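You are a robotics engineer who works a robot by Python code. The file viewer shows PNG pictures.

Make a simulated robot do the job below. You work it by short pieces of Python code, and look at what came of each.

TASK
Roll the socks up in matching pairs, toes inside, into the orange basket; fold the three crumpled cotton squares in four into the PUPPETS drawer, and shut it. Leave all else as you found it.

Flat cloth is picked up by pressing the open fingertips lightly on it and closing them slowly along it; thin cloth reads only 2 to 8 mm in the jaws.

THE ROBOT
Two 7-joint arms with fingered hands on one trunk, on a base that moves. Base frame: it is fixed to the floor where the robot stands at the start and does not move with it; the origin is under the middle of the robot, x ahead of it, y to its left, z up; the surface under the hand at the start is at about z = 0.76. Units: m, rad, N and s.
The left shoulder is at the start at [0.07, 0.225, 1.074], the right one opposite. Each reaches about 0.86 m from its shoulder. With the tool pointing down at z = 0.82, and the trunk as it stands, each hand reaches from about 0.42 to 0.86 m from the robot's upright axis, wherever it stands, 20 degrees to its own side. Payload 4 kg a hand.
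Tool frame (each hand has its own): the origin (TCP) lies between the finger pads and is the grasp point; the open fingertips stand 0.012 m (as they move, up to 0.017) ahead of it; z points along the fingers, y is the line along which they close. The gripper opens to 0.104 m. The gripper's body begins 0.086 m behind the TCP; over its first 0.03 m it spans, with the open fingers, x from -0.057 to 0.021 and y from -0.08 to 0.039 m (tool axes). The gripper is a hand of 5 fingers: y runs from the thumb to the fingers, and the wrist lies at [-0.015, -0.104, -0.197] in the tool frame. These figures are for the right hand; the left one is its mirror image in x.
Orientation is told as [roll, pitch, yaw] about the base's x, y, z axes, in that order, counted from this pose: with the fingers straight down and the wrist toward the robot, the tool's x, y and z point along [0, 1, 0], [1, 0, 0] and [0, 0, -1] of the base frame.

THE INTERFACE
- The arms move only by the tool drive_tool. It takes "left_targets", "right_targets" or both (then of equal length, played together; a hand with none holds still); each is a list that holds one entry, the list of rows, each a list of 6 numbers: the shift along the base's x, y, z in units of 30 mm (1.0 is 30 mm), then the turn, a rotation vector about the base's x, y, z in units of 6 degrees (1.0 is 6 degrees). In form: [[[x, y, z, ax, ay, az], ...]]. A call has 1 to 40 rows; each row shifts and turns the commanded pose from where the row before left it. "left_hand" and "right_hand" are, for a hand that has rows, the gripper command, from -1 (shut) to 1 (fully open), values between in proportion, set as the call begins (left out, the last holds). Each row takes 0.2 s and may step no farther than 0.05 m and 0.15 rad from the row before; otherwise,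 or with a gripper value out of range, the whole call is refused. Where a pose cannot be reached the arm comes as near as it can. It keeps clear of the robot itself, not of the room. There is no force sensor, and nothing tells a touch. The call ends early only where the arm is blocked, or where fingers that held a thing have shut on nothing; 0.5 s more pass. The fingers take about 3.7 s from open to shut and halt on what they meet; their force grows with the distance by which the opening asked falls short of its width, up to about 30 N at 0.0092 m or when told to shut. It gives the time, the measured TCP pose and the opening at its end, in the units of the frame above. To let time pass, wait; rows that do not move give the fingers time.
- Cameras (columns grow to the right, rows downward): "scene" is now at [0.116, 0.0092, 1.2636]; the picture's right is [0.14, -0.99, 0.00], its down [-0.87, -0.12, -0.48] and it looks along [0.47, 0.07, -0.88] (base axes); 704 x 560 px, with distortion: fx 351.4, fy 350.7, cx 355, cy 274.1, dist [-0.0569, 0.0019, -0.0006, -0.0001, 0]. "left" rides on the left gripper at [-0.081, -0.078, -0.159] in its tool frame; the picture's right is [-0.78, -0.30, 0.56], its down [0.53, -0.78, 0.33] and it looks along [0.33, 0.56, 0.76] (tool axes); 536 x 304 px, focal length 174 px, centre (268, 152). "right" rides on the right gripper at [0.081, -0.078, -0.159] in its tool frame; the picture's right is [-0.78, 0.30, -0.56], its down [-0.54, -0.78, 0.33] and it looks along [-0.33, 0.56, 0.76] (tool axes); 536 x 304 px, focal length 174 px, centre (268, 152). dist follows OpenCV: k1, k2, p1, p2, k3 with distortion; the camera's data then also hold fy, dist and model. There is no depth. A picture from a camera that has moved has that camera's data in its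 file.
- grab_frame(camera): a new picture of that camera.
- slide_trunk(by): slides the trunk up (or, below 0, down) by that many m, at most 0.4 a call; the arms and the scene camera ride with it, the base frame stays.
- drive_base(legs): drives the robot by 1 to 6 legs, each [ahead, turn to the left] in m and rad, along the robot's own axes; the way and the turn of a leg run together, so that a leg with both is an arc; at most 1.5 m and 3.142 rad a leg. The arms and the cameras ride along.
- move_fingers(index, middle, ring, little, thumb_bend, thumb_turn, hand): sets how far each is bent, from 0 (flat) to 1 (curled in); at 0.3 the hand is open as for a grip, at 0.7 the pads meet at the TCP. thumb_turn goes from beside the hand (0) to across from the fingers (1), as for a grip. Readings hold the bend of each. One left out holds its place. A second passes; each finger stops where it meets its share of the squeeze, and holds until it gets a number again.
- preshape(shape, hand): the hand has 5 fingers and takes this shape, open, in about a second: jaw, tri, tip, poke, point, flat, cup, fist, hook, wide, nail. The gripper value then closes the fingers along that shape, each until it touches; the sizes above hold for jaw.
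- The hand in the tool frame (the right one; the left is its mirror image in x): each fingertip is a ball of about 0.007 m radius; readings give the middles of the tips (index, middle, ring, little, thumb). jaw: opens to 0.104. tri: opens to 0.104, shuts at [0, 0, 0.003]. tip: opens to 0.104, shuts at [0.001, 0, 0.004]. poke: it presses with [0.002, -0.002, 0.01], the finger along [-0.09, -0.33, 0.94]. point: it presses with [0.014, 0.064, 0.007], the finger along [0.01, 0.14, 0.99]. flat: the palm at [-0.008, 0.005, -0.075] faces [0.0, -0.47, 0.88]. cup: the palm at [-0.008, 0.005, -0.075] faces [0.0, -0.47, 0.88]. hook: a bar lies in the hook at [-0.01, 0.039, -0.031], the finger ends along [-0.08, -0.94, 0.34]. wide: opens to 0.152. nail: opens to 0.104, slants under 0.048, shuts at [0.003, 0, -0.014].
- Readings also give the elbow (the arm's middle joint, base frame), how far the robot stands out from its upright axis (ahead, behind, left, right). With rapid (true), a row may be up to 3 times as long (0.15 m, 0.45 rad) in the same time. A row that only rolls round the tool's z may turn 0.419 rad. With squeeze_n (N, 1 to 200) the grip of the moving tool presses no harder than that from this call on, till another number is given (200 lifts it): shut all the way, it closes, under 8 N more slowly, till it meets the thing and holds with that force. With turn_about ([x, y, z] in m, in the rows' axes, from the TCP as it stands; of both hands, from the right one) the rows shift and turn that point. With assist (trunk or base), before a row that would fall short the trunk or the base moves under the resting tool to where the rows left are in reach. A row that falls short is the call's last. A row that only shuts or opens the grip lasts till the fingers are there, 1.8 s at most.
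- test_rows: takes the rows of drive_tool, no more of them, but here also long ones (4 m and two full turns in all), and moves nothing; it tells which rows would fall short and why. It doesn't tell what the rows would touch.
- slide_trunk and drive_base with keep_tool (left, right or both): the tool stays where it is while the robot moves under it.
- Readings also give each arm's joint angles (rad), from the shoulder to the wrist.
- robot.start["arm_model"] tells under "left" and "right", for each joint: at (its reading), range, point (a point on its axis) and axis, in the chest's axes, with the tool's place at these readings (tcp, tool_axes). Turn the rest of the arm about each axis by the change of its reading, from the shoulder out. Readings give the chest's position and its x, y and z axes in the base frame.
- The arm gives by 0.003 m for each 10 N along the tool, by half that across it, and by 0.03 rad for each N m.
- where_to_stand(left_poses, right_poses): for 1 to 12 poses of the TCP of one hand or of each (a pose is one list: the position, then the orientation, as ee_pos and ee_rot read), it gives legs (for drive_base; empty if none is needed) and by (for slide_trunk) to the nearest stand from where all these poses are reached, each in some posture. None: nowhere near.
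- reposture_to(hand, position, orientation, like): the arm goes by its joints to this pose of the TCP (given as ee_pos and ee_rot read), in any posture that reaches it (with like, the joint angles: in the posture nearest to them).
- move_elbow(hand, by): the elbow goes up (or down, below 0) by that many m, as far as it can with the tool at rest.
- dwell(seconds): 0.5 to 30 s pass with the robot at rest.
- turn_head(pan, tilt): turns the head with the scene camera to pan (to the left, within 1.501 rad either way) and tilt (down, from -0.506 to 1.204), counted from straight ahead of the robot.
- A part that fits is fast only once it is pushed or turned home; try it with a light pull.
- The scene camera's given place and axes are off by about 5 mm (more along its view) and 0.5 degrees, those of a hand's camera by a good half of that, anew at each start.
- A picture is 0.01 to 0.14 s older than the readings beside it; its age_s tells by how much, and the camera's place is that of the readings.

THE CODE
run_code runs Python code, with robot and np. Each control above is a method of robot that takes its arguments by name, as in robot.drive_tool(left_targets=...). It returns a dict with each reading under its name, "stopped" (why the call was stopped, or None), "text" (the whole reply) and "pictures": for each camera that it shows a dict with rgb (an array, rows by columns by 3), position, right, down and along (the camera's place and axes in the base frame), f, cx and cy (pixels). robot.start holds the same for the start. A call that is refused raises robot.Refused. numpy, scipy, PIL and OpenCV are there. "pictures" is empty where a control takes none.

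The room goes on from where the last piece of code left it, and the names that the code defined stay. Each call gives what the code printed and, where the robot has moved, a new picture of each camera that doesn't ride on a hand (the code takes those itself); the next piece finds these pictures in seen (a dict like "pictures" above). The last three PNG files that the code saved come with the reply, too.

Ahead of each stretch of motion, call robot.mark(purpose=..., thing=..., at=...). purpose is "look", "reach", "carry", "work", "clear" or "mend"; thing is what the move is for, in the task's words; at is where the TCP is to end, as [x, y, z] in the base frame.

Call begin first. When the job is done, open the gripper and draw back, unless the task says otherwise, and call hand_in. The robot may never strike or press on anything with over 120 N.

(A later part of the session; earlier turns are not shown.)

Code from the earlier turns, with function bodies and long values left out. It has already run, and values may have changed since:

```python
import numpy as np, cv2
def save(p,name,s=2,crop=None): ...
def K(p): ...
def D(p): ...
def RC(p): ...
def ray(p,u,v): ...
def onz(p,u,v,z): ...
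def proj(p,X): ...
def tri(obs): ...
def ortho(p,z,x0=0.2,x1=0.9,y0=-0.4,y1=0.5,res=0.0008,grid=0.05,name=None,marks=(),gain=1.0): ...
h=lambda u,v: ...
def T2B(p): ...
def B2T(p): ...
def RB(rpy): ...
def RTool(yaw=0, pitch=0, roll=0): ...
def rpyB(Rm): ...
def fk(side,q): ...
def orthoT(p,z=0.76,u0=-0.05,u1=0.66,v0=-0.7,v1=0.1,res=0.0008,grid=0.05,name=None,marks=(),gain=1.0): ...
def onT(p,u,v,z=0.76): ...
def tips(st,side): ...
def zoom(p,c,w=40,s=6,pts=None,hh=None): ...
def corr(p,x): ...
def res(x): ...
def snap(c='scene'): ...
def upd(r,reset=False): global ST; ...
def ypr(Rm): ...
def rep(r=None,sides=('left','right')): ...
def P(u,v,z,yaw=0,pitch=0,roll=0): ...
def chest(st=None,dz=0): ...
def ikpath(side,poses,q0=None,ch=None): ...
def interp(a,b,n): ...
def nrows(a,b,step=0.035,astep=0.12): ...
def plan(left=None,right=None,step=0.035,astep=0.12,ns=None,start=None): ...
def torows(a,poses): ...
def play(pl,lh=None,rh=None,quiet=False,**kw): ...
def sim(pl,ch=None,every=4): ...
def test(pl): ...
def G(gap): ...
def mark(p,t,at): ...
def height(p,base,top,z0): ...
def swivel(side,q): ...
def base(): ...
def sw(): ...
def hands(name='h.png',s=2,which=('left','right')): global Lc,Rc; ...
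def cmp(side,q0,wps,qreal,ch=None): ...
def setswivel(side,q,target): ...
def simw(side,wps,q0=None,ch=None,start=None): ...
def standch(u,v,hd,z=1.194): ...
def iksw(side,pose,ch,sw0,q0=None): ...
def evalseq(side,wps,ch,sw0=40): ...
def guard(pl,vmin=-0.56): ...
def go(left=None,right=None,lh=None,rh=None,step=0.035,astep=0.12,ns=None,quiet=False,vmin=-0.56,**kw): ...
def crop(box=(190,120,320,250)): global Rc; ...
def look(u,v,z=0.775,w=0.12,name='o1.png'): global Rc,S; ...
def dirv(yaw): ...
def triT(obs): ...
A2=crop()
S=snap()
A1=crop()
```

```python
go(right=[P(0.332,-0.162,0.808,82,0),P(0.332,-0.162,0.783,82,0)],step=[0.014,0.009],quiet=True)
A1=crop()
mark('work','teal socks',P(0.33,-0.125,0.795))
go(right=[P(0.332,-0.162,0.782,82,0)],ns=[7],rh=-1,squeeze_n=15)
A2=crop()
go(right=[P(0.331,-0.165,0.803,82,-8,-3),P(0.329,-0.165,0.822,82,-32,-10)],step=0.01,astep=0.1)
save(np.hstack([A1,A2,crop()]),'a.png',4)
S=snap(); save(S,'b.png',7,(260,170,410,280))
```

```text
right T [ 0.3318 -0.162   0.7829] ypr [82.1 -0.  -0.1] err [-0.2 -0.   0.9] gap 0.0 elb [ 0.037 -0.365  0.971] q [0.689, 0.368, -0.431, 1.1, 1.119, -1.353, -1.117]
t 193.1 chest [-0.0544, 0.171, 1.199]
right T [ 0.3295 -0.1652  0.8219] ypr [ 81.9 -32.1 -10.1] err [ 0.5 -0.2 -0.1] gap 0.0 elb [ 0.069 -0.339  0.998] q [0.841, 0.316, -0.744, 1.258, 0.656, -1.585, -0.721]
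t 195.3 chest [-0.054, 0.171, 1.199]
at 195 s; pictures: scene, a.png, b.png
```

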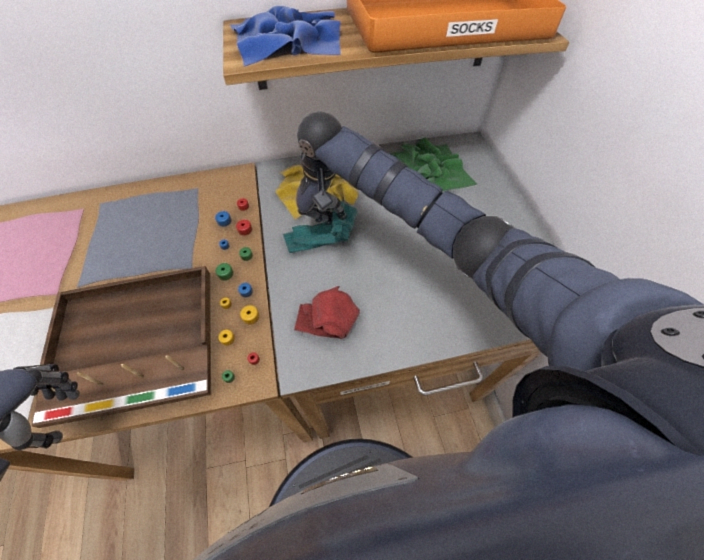

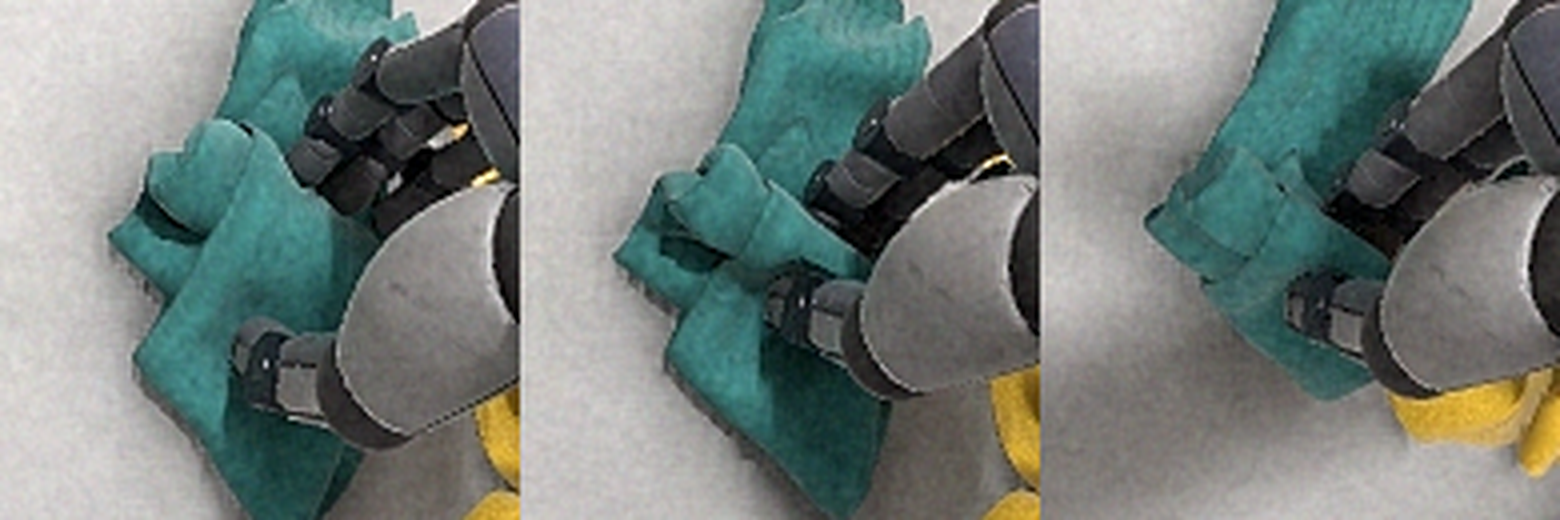

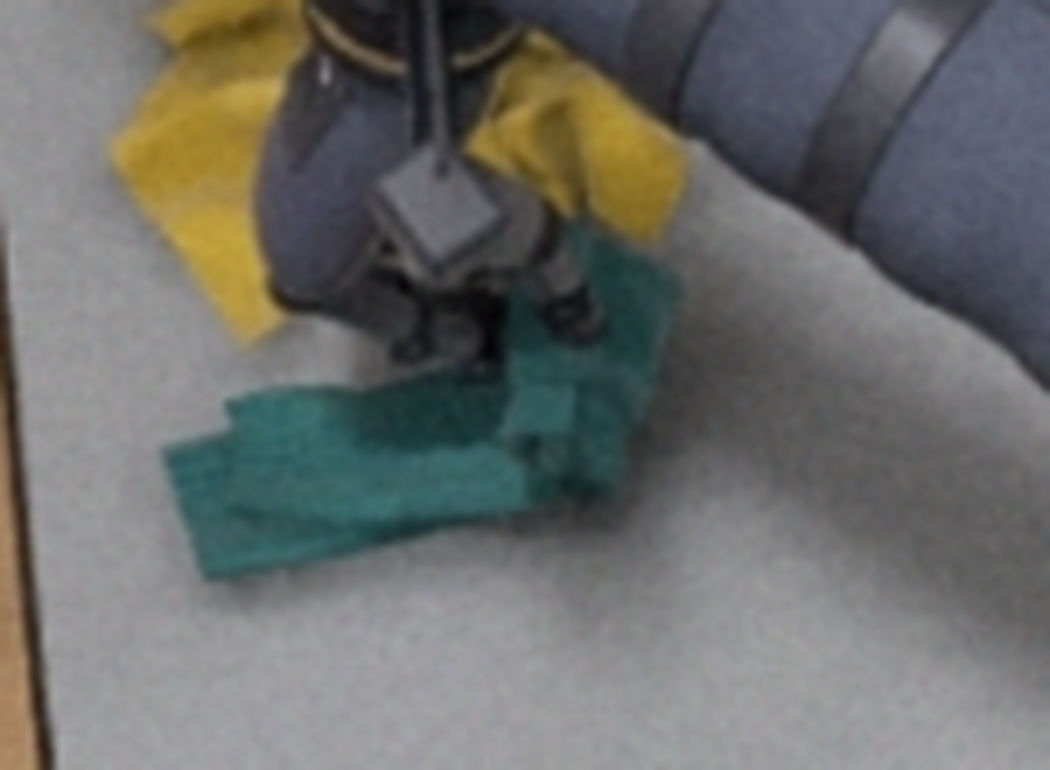

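```python
go(right=[P(0.328,-0.155,0.815,83,-46,-10),P(0.326,-0.130,0.804,84,-48,-10),P(0.325,-0.120,0.792,85,-44,-8)],step=0.008,astep=0.09)
A1=crop()
mark('clear','teal socks',P(0.325,-0.115,0.83))
go(right=[P(0.325,-0.118,0.796,85,-40,-8),P(0.325,-0.114,0.83,85,-22,-10)],ns=[4,4],rh=G(0.028),quiet=True)
mark('reach','teal socks',P(0.32,-0.16,0.78))
go(right=[P(0.315,-0.165,0.845,78,10)],ns=[6],rh=G(0.042))
look(0.32,-0.13,z=0.778,w=0.11); save(np.hstack([A1,crop()]),'a.png',5)
```

```text
right T [ 0.3256 -0.1196  0.7913] ypr [ 84.8 -44.   -8. ] err [ 0.6  0.4 -0.7] gap 0.0 elb [ 0.083 -0.261  1.014] q [0.939, 0.094, -0.883, 0.927, 0.534, -1.592, -0.714]
t 197.5 chest [-0.0541, 0.1712, 1.199]
right T [ 0.3155 -0.1652  0.8449] ypr [77.6  9.7 -0.1] err [ 0.5 -0.2 -0.1] gap 0.0424 elb [ 0.011 -0.395  0.958] q [0.579, 0.44, -0.293, 1.367, 1.223, -1.372, -0.986]
t 201.3 chest [-0.054, 0.1713, 1.199]
at 201 s; pictures: scene, o1.png, a.png
```

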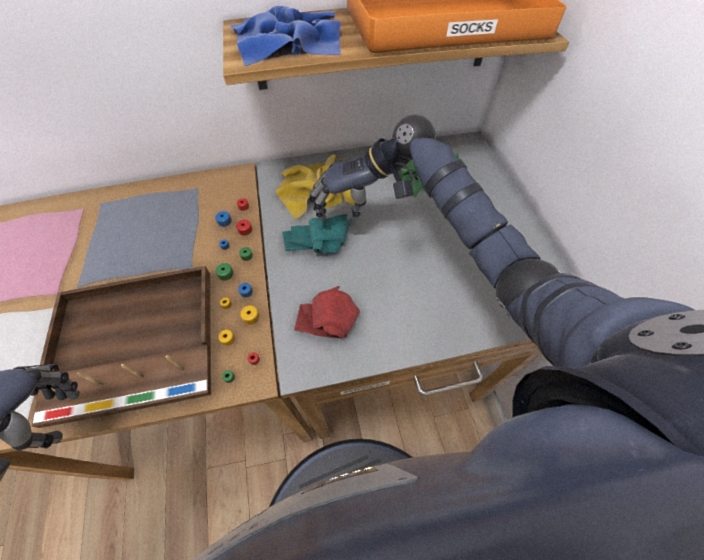

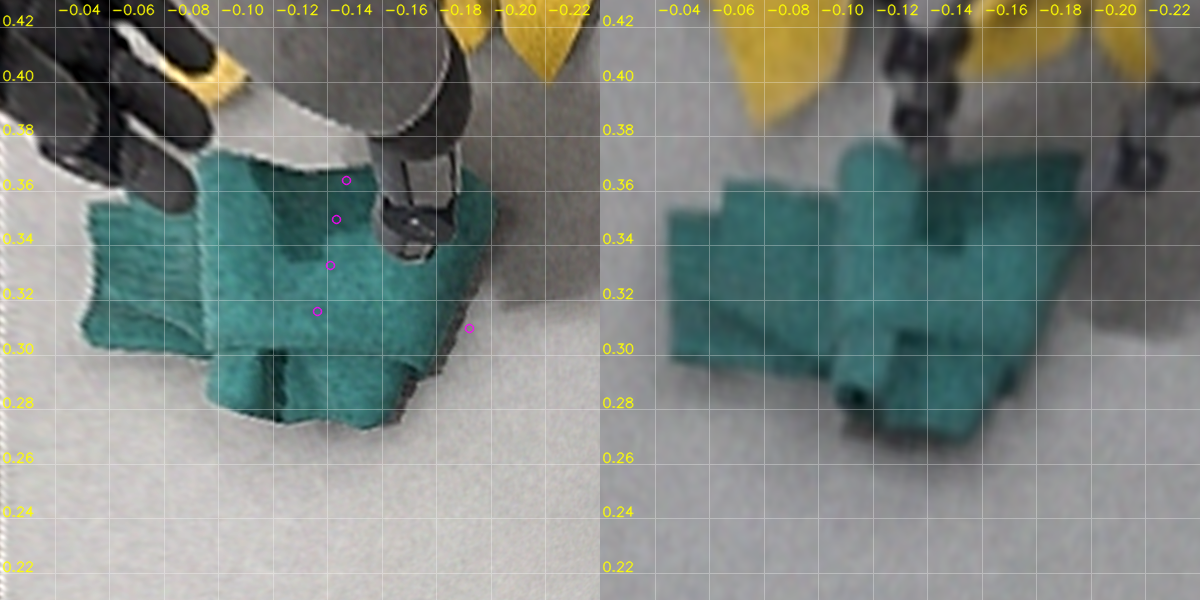

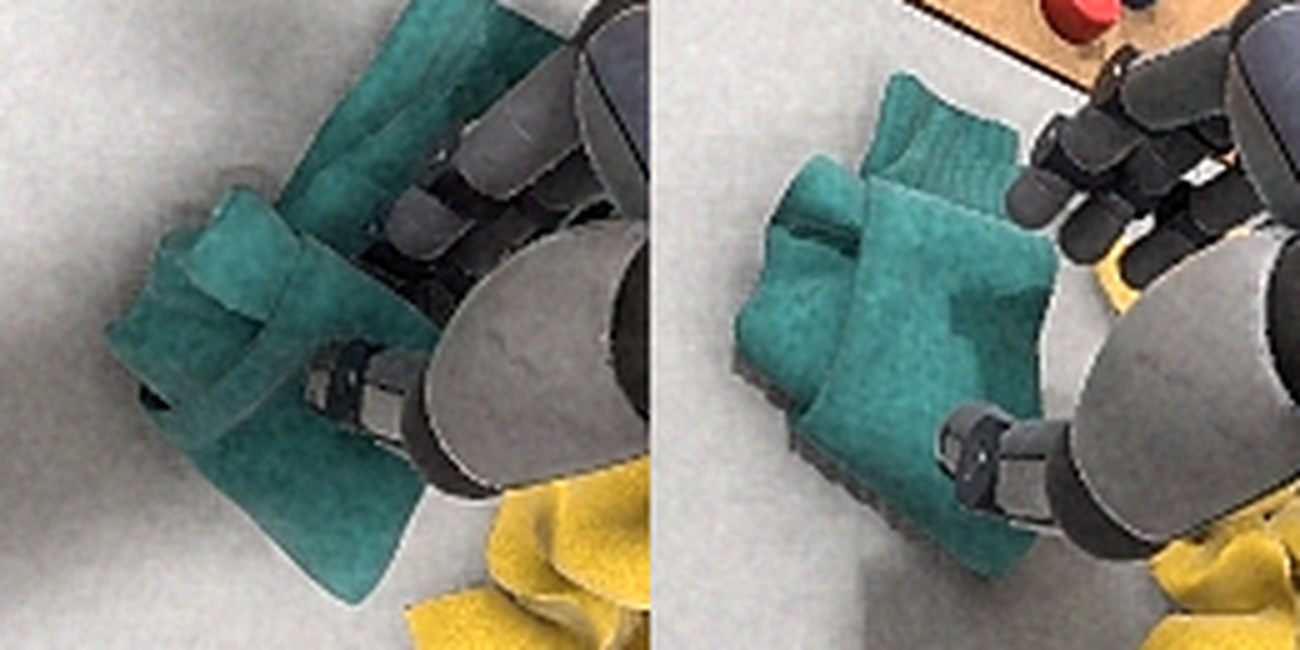

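```python
go(right=[P(0.323,-0.127,0.812,86,10),P(0.323,-0.127,0.784,86,10)],step=[0.016,0.009],quiet=True)
A1=crop()
mark('work','teal socks',P(0.325,-0.14,0.792))
go(right=[P(0.323,-0.123,0.781,86,12)],ns=[7],rh=-1,squeeze_n=15)
A2=crop()
go(right=[P(0.323,-0.128,0.798,86,0,-2),P(0.324,-0.143,0.808,86,-30,-8),P(0.325,-0.143,0.802,86,-48,-10),P(0.325,-0.137,0.791,86,-48,-8)],step=0.008,astep=0.1)
save(np.hstack([A1,A2,crop()]),'a.png',4)
S=snap(); save(S,'b.png',7,(260,170,410,280))
```

```text
right T [ 0.3233 -0.1234  0.7835] ypr [86.  11.7  0.2] err [ 0.3 -0.4  2.5] gap 0.0018 elb [ 0.03  -0.351  0.96 ] q [0.654, 0.312, -0.354, 1.047, 1.265, -1.326, -1.285]
t 205.3 chest [-0.0547, 0.1709, 1.199]
right T [ 0.3244 -0.1356  0.7917] ypr [ 85.6 -48.   -8.2] err [-0.6  1.4  0.7] gap 0.0 elb [ 0.083 -0.264  1.015] q [0.941, 0.105, -0.911, 0.927, 0.508, -1.627, -0.717]
t 209.1 chest [-0.0541, 0.1715, 1.199]
at 209 s; pictures: scene, a.png, b.png
```

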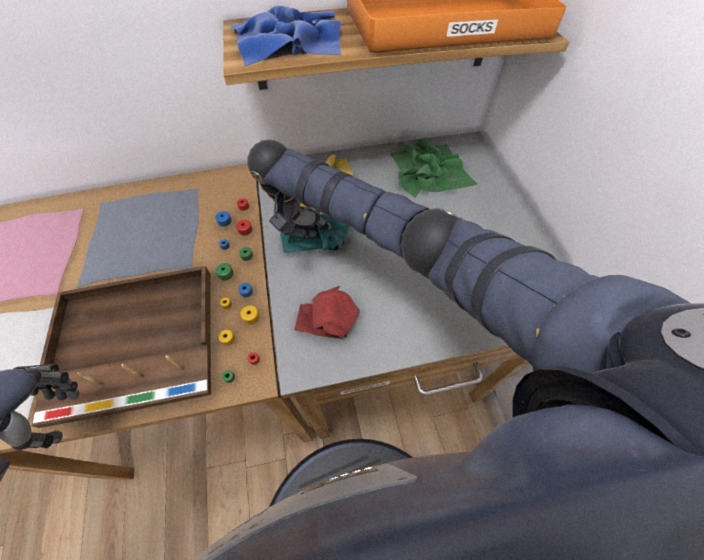

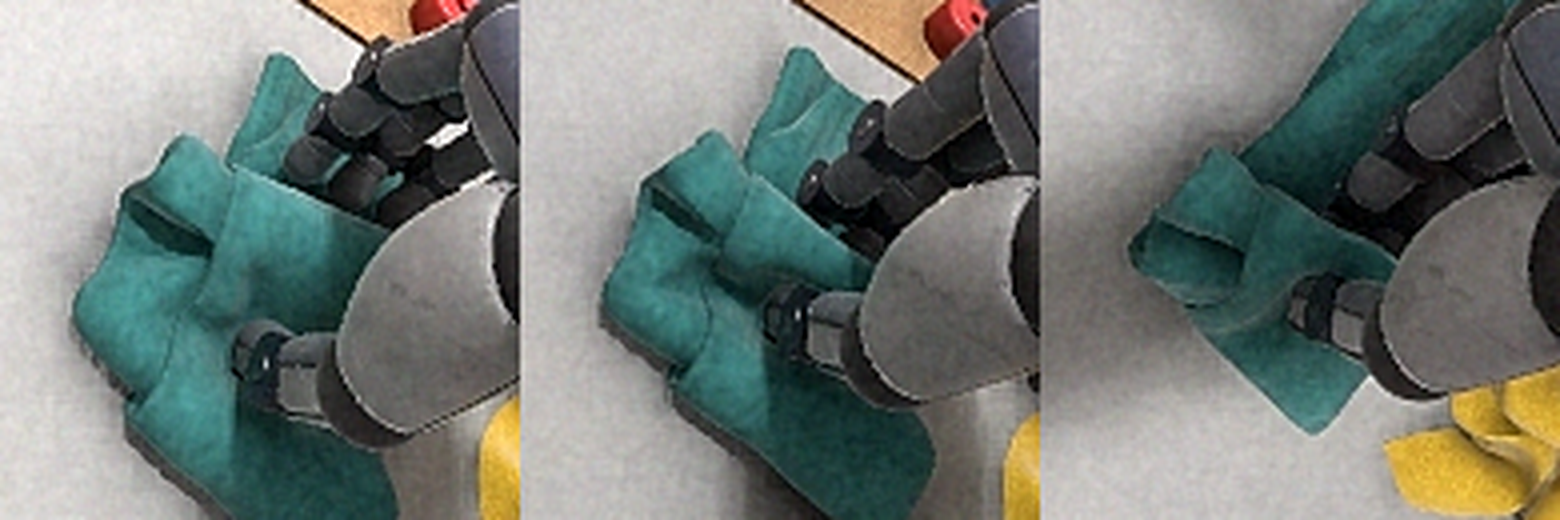

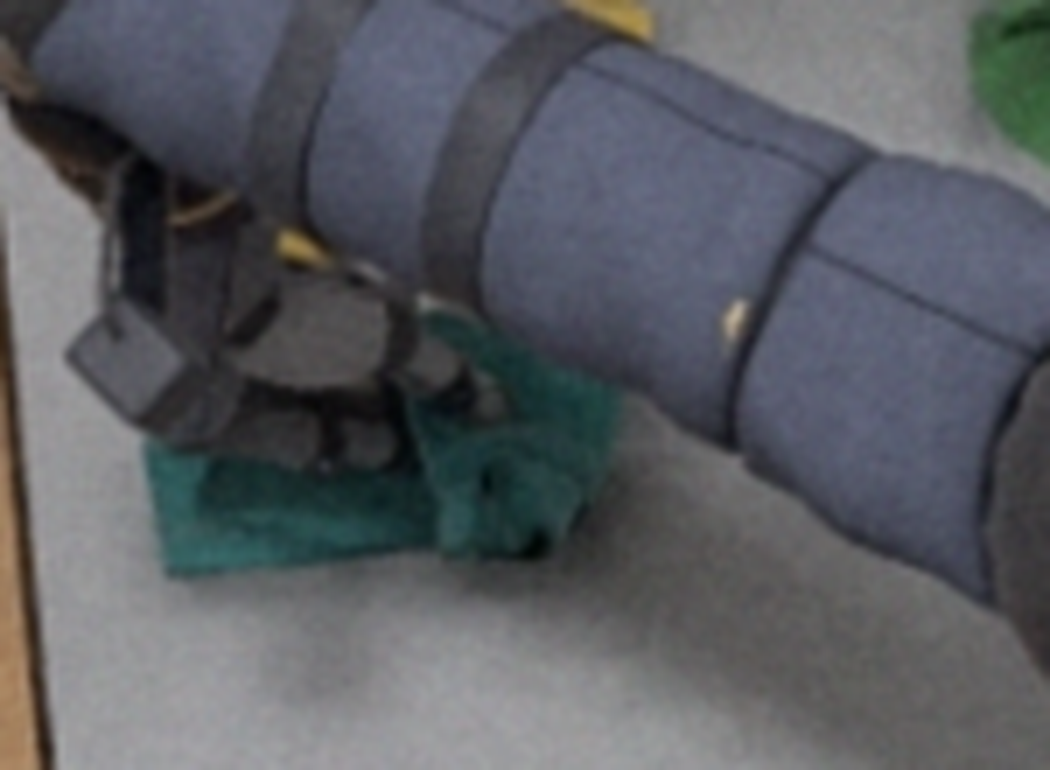

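```python
mark('clear','teal socks',P(0.325,-0.125,0.83))
go(right=[P(0.325,-0.134,0.795,86,-44,-8),P(0.325,-0.126,0.83,86,-26,-10)],ns=[4,4],rh=G(0.028),quiet=True)
mark('reach','teal socks',P(0.32,-0.165,0.78))
go(right=[P(0.315,-0.17,0.845,80,12)],ns=[6],rh=G(0.045))
look(0.32,-0.13,z=0.778,w=0.11); save(crop(),'a.png',5)
```

```text
right T [ 0.3151 -0.1693  0.8461] ypr [79.6 12.   0.2] err [0.1 0.7 1.1] gap 0.0439 elb [ 0.011 -0.396  0.958] q [0.578, 0.442, -0.269, 1.337, 1.276, -1.388, -1.052]
t 213.1 chest [-0.0541, 0.1713, 1.199]
at 213 s; pictures: scene, o1.png, a.png
```

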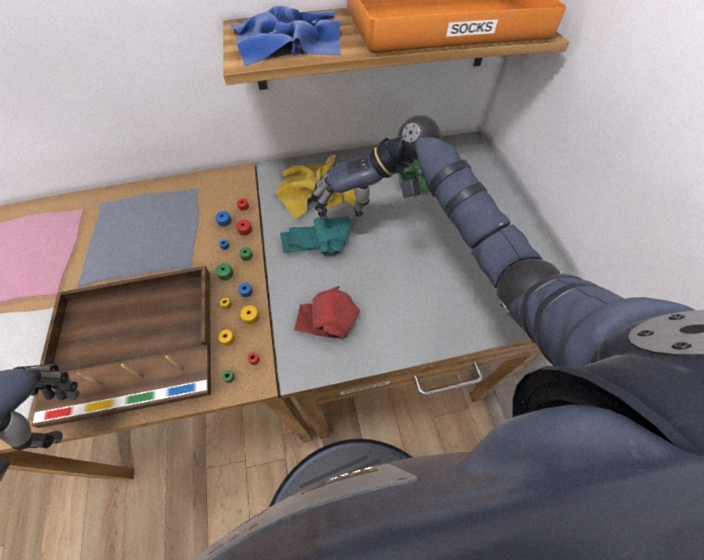

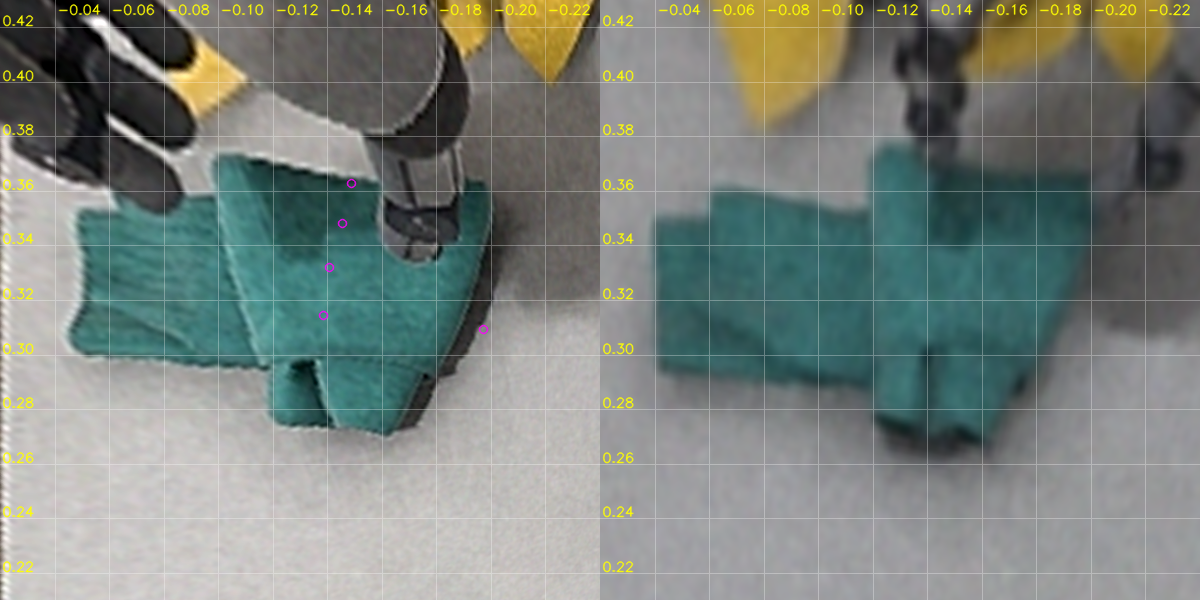

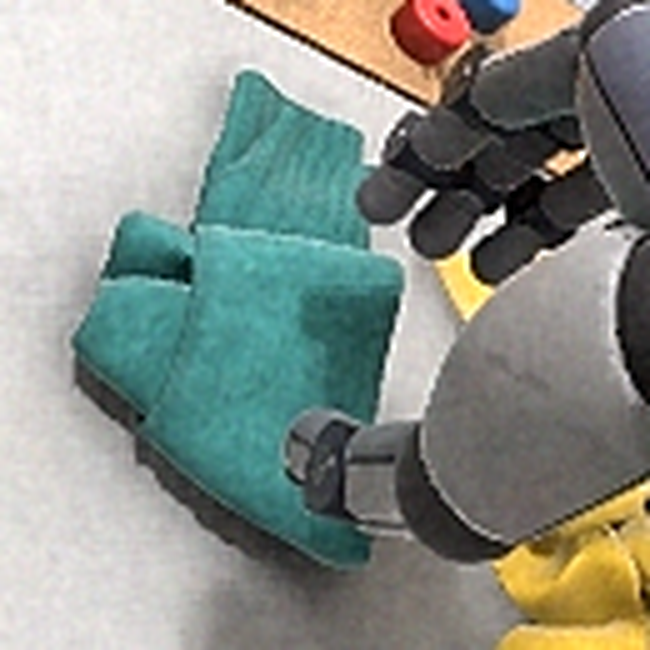

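```python
go(right=[P(0.321,-0.168,0.812,80,12),P(0.321,-0.168,0.777,80,12)],step=[0.016,0.009],quiet=True)
A1=crop()
mark('work','teal socks',P(0.322,-0.088,0.80))
go(right=[P(0.322,-0.160,0.776,80,14)],ns=[7],rh=-1,squeeze_n=15)
A2=crop()
go(right=[P(0.322,-0.154,0.797,82,6,-2),P(0.322,-0.130,0.816,85,-14,-6)],step=0.01,astep=0.1,quiet=True)
A3=crop()
go(right=[P(0.322,-0.105,0.816,88,-32,-9),P(0.322,-0.090,0.808,90,-42,-10),P(0.322,-0.088,0.798,90,-44,-8)],step=0.009,astep=0.09)
save(np.vstack([np.hstack([A1,A2]),np.hstack([A3,crop()])]),'a.png',4)
```

```text
right T [ 0.3218 -0.1593  0.7798] ypr [79.5 14.  -0.1] err [-0.2  0.7  3.8] gap 0.0122 elb [ 0.006 -0.377  0.947] q [0.555, 0.375, -0.276, 1.141, 1.288, -1.278, -1.248]
t 216.8 chest [-0.0548, 0.1712, 1.199]
right T [ 0.322  -0.0873  0.7992] ypr [ 89.9 -44.3  -8.1] err [-0.   0.7  1.2] gap 0.0034 elb [ 0.083 -0.241  1.02 ] q [0.96, 0.035, -0.911, 0.906, 0.531, -1.593, -0.756]
t 221.3 chest [-0.0541, 0.1716, 1.199]
at 222 s; pictures: scene, a.png
```

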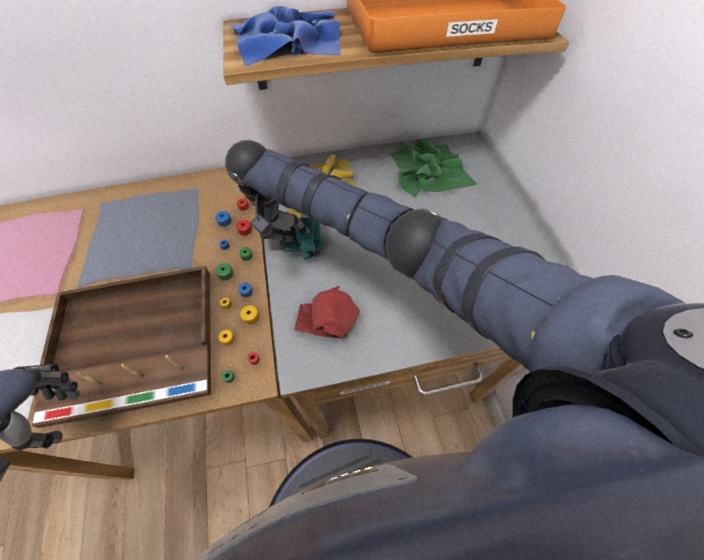

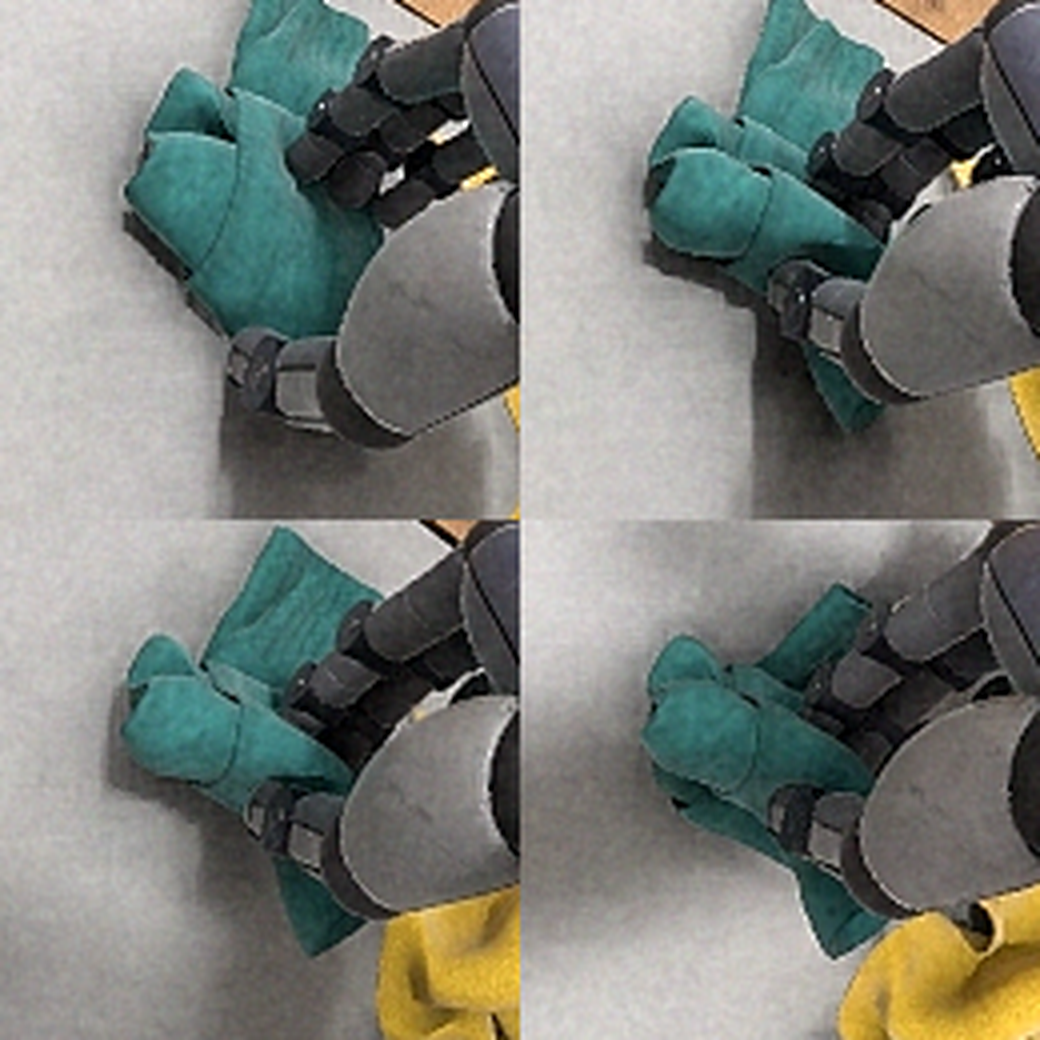

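```python
mark('clear','teal socks',P(0.322,-0.08,0.84))
go(right=[P(0.322,-0.085,0.802,90,-40,-8),P(0.322,-0.080,0.84,90,-22,-12)],ns=[5,4],rh=G(0.036),quiet=True)
mark('reach','teal socks',P(0.32,-0.125,0.78))
go(right=[P(0.312,-0.135,0.85,82,12)],ns=[6],rh=G(0.05))
look(0.32,-0.11,z=0.778,w=0.11); save(crop(),'a.png',6)
```

```text
right T [ 0.312  -0.1342  0.8508] ypr [81.8 12.   0.1] err [0.  0.8 0.8] gap 0.0489 elb [ 0.019 -0.376  0.957] q [0.609, 0.386, -0.307, 1.335, 1.243, -1.391, -1.031]
t 225.6 chest [-0.0539, 0.1709, 1.199]
at 226 s; pictures: scene, o1.png, a.png
```

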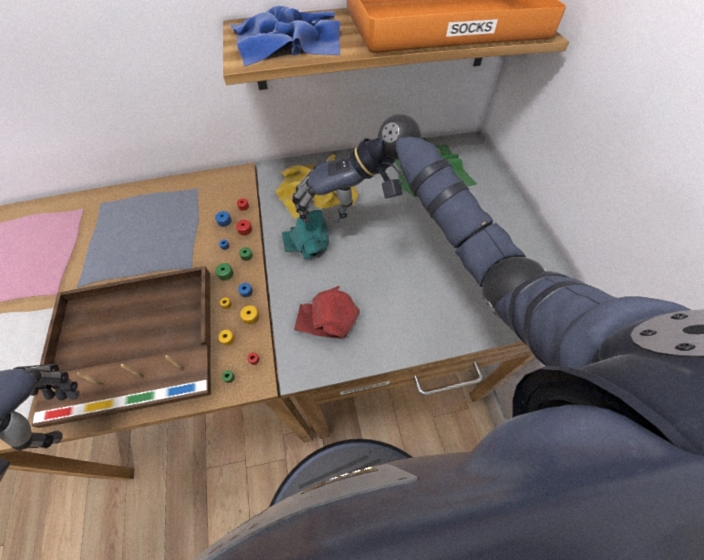

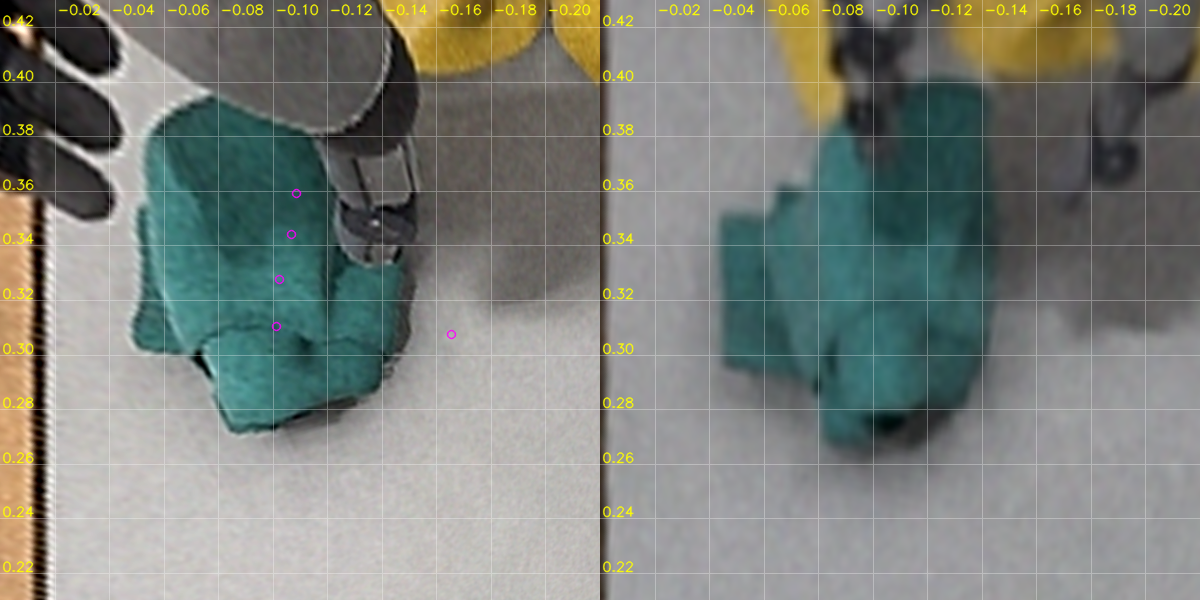

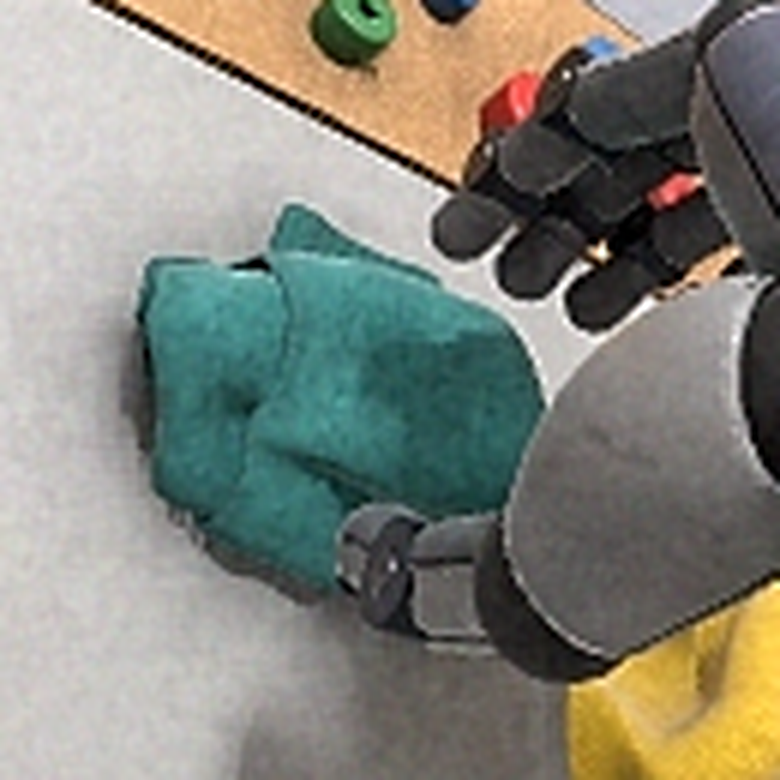

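```python
go(right=[P(0.328,-0.098,0.825,88,18),P(0.328,-0.098,0.791,88,18)],step=[0.014,0.009],rh=G(0.055),quiet=True)
A1=crop()
mark('work','teal socks',P(0.328,-0.092,0.797))
go(right=[P(0.328,-0.094,0.788,88,20)],ns=[9],rh=-1,squeeze_n=10)
A2=crop()
go(right=[P(0.328,-0.097,0.803,88,4,-2),P(0.328,-0.102,0.808,88,-24,-8)],step=0.008,astep=0.1,quiet=True)
A3=crop()
go(right=[P(0.328,-0.098,0.805,88,-46,-10),P(0.328,-0.091,0.795,88,-48,-8)],step=0.008,astep=0.1)
save(np.vstack([np.hstack([A1,A2]),np.hstack([A3,crop()])]),'a.png',4)
```

```text
right T [ 0.328  -0.0935  0.7902] ypr [87.7 19.8  0.3] err [-0.   0.5  2.2] gap 0.0 elb [ 0.036 -0.33   0.96 ] q [0.675, 0.25, -0.298, 0.946, 1.349, -1.323, -1.403]
t 230.1 chest [-0.0543, 0.1711, 1.199]
right T [ 0.3277 -0.0903  0.7966] ypr [ 88.  -48.3  -8.1] err [-0.3  0.7  1.6] gap 0.0 elb [ 0.086 -0.22   1.032] q [1.002, -0.024, -0.932, 0.763, 0.497, -1.583, -0.74]
t 234.3 chest [-0.0542, 0.1718, 1.199]
at 234 s; pictures: scene, a.png
```

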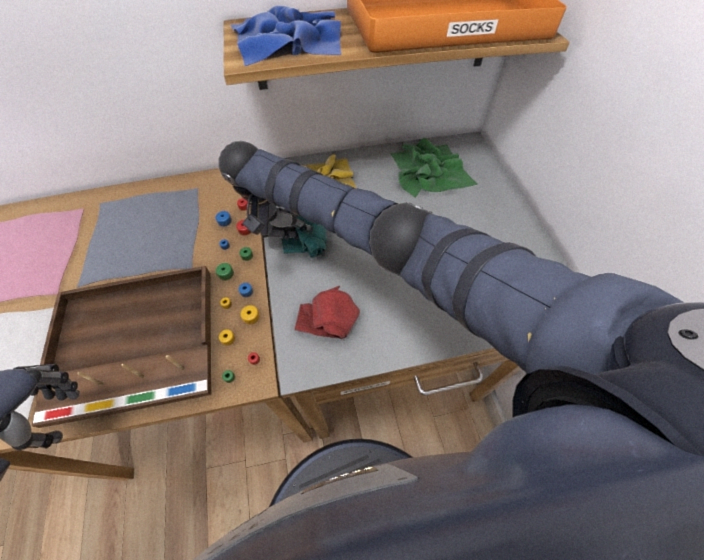

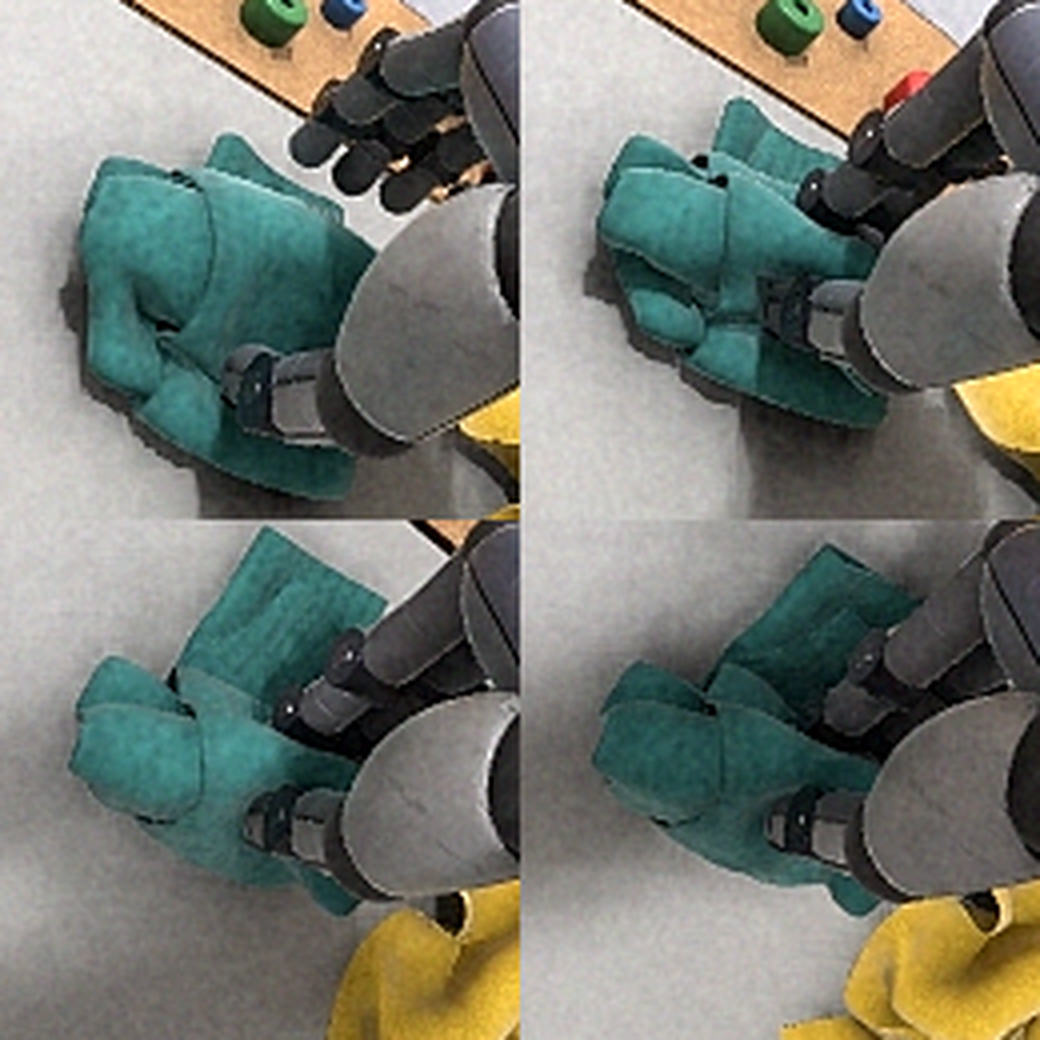

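```python
mark('clear','teal socks',P(0.328,-0.083,0.84))
go(right=[P(0.328,-0.089,0.799,88,-44,-8),P(0.328,-0.083,0.84,88,-22,-12)],ns=[5,4],rh=G(0.034),quiet=True)
mark('reach','teal socks',P(0.325,-0.11,0.785))
go(right=[P(0.312,-0.13,0.855,82,14)],ns=[6],rh=G(0.06))
look(0.32,-0.11,z=0.782,w=0.11); save(np.hstack([crop(),S['rgb'][175:305,240:370]]),'a.png',5)
```

```text
right T [ 0.3121 -0.1303  0.856 ] ypr [81.5 14.  -0.1] err [ 0.1 -0.3  1. ] gap 0.0595 elb [ 0.017 -0.376  0.955] q [0.599, 0.38, -0.288, 1.347, 1.258, -1.382, -1.037]
t 238.4 chest [-0.0541, 0.1713, 1.199]
at 238 s; pictures: scene, o1.png, a.png
```

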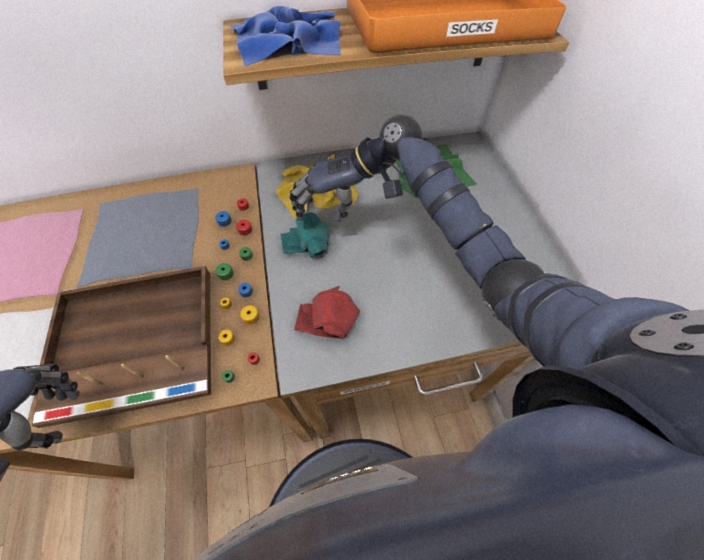

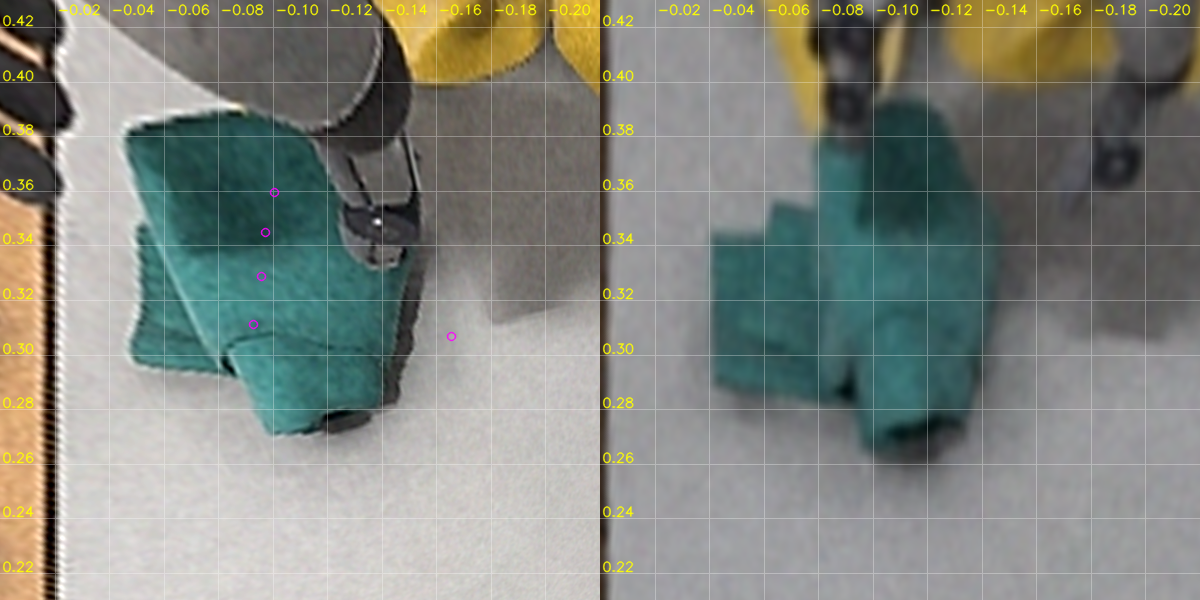

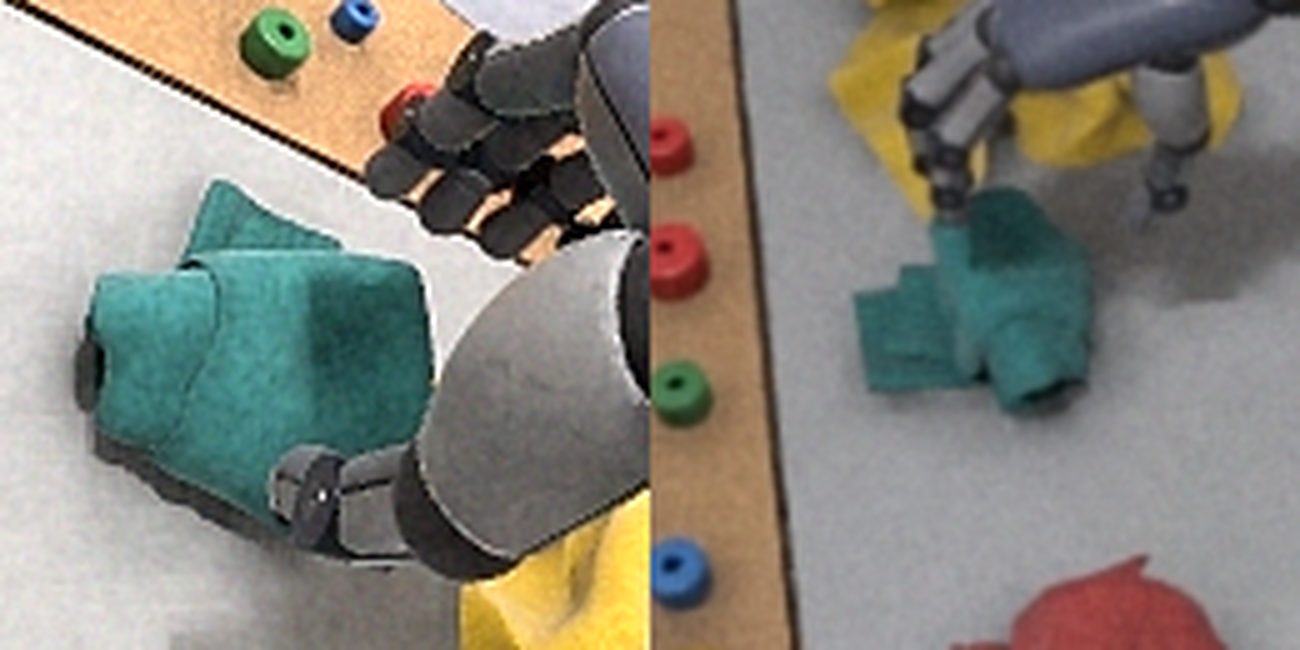

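```python
go(right=[P(0.324,-0.116,0.825,90,22),P(0.324,-0.116,0.789,90,22)],step=[0.014,0.009],quiet=True)
A1=crop()
mark('work','teal socks',P(0.32,-0.065,0.797))
go(right=[P(0.324,-0.108,0.785,90,24)],ns=[10],rh=-1,squeeze_n=10)
A2=crop()
go(right=[P(0.323,-0.102,0.801,90,6,-3),P(0.321,-0.088,0.810,90,-22,-10)],step=0.008,astep=0.1,quiet=True)
A3=crop()
go(right=[P(0.319,-0.074,0.807,90,-46,-14),P(0.319,-0.066,0.797,90,-48,-12)],step=0.008,astep=0.1)
save(np.vstack([np.hstack([A1,A2]),np.hstack([A3,crop()])]),'a.png',4)
mark('clear','teal socks',P(0.32,-0.06,0.84))
go(right=[P(0.319,-0.064,0.801,90,-44,-12),P(0.319,-0.060,0.842,90,-22,-12)],ns=[5,4],rh=G(0.034),quiet=True)
mark('reach','red socks',P(0.13,-0.11,0.785))
go(right=[P(0.29,-0.11,0.86,84,8)],ns=[5],rh=G(0.06))
look(0.32,-0.09,z=0.782,w=0.11); save(np.hstack([crop(),S['rgb'][175:305,240:370]]),'b.png',5)
```

```text
right T [ 0.3241 -0.1076  0.7871] ypr [89.7 23.7 -0.1] err [0.1 0.4 2.1] gap 0.0049 elb [ 0.034 -0.336  0.96 ] q [0.667, 0.264, -0.255, 0.894, 1.422, -1.37, -1.517]
t 242.8 chest [-0.0543, 0.171, 1.199]
right T [ 0.3188 -0.0658  0.7978] ypr [ 89.7 -48.1 -12.2] err [-0.2  0.2  0.8] gap 0.0 elb [ 0.081 -0.218  1.025] q [0.979, -0.031, -0.995, 0.852, 0.469, -1.573, -0.665]
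t 247.8 chest [-0.0541, 0.1713, 1.1996]
right T [ 0.2909 -0.1096  0.8609] ypr [83.6  7.8  0.2] err [0.9 0.4 0.9] gap 0.059 elb [ 0.023 -0.372  0.959] q [0.625, 0.379, -0.389, 1.433, 1.185, -1.421, -0.911]
t 251.9 chest [-0.0541, 0.1715, 1.1996]
at 252 s; pictures: scene, a.png, o1.png, b.png
```

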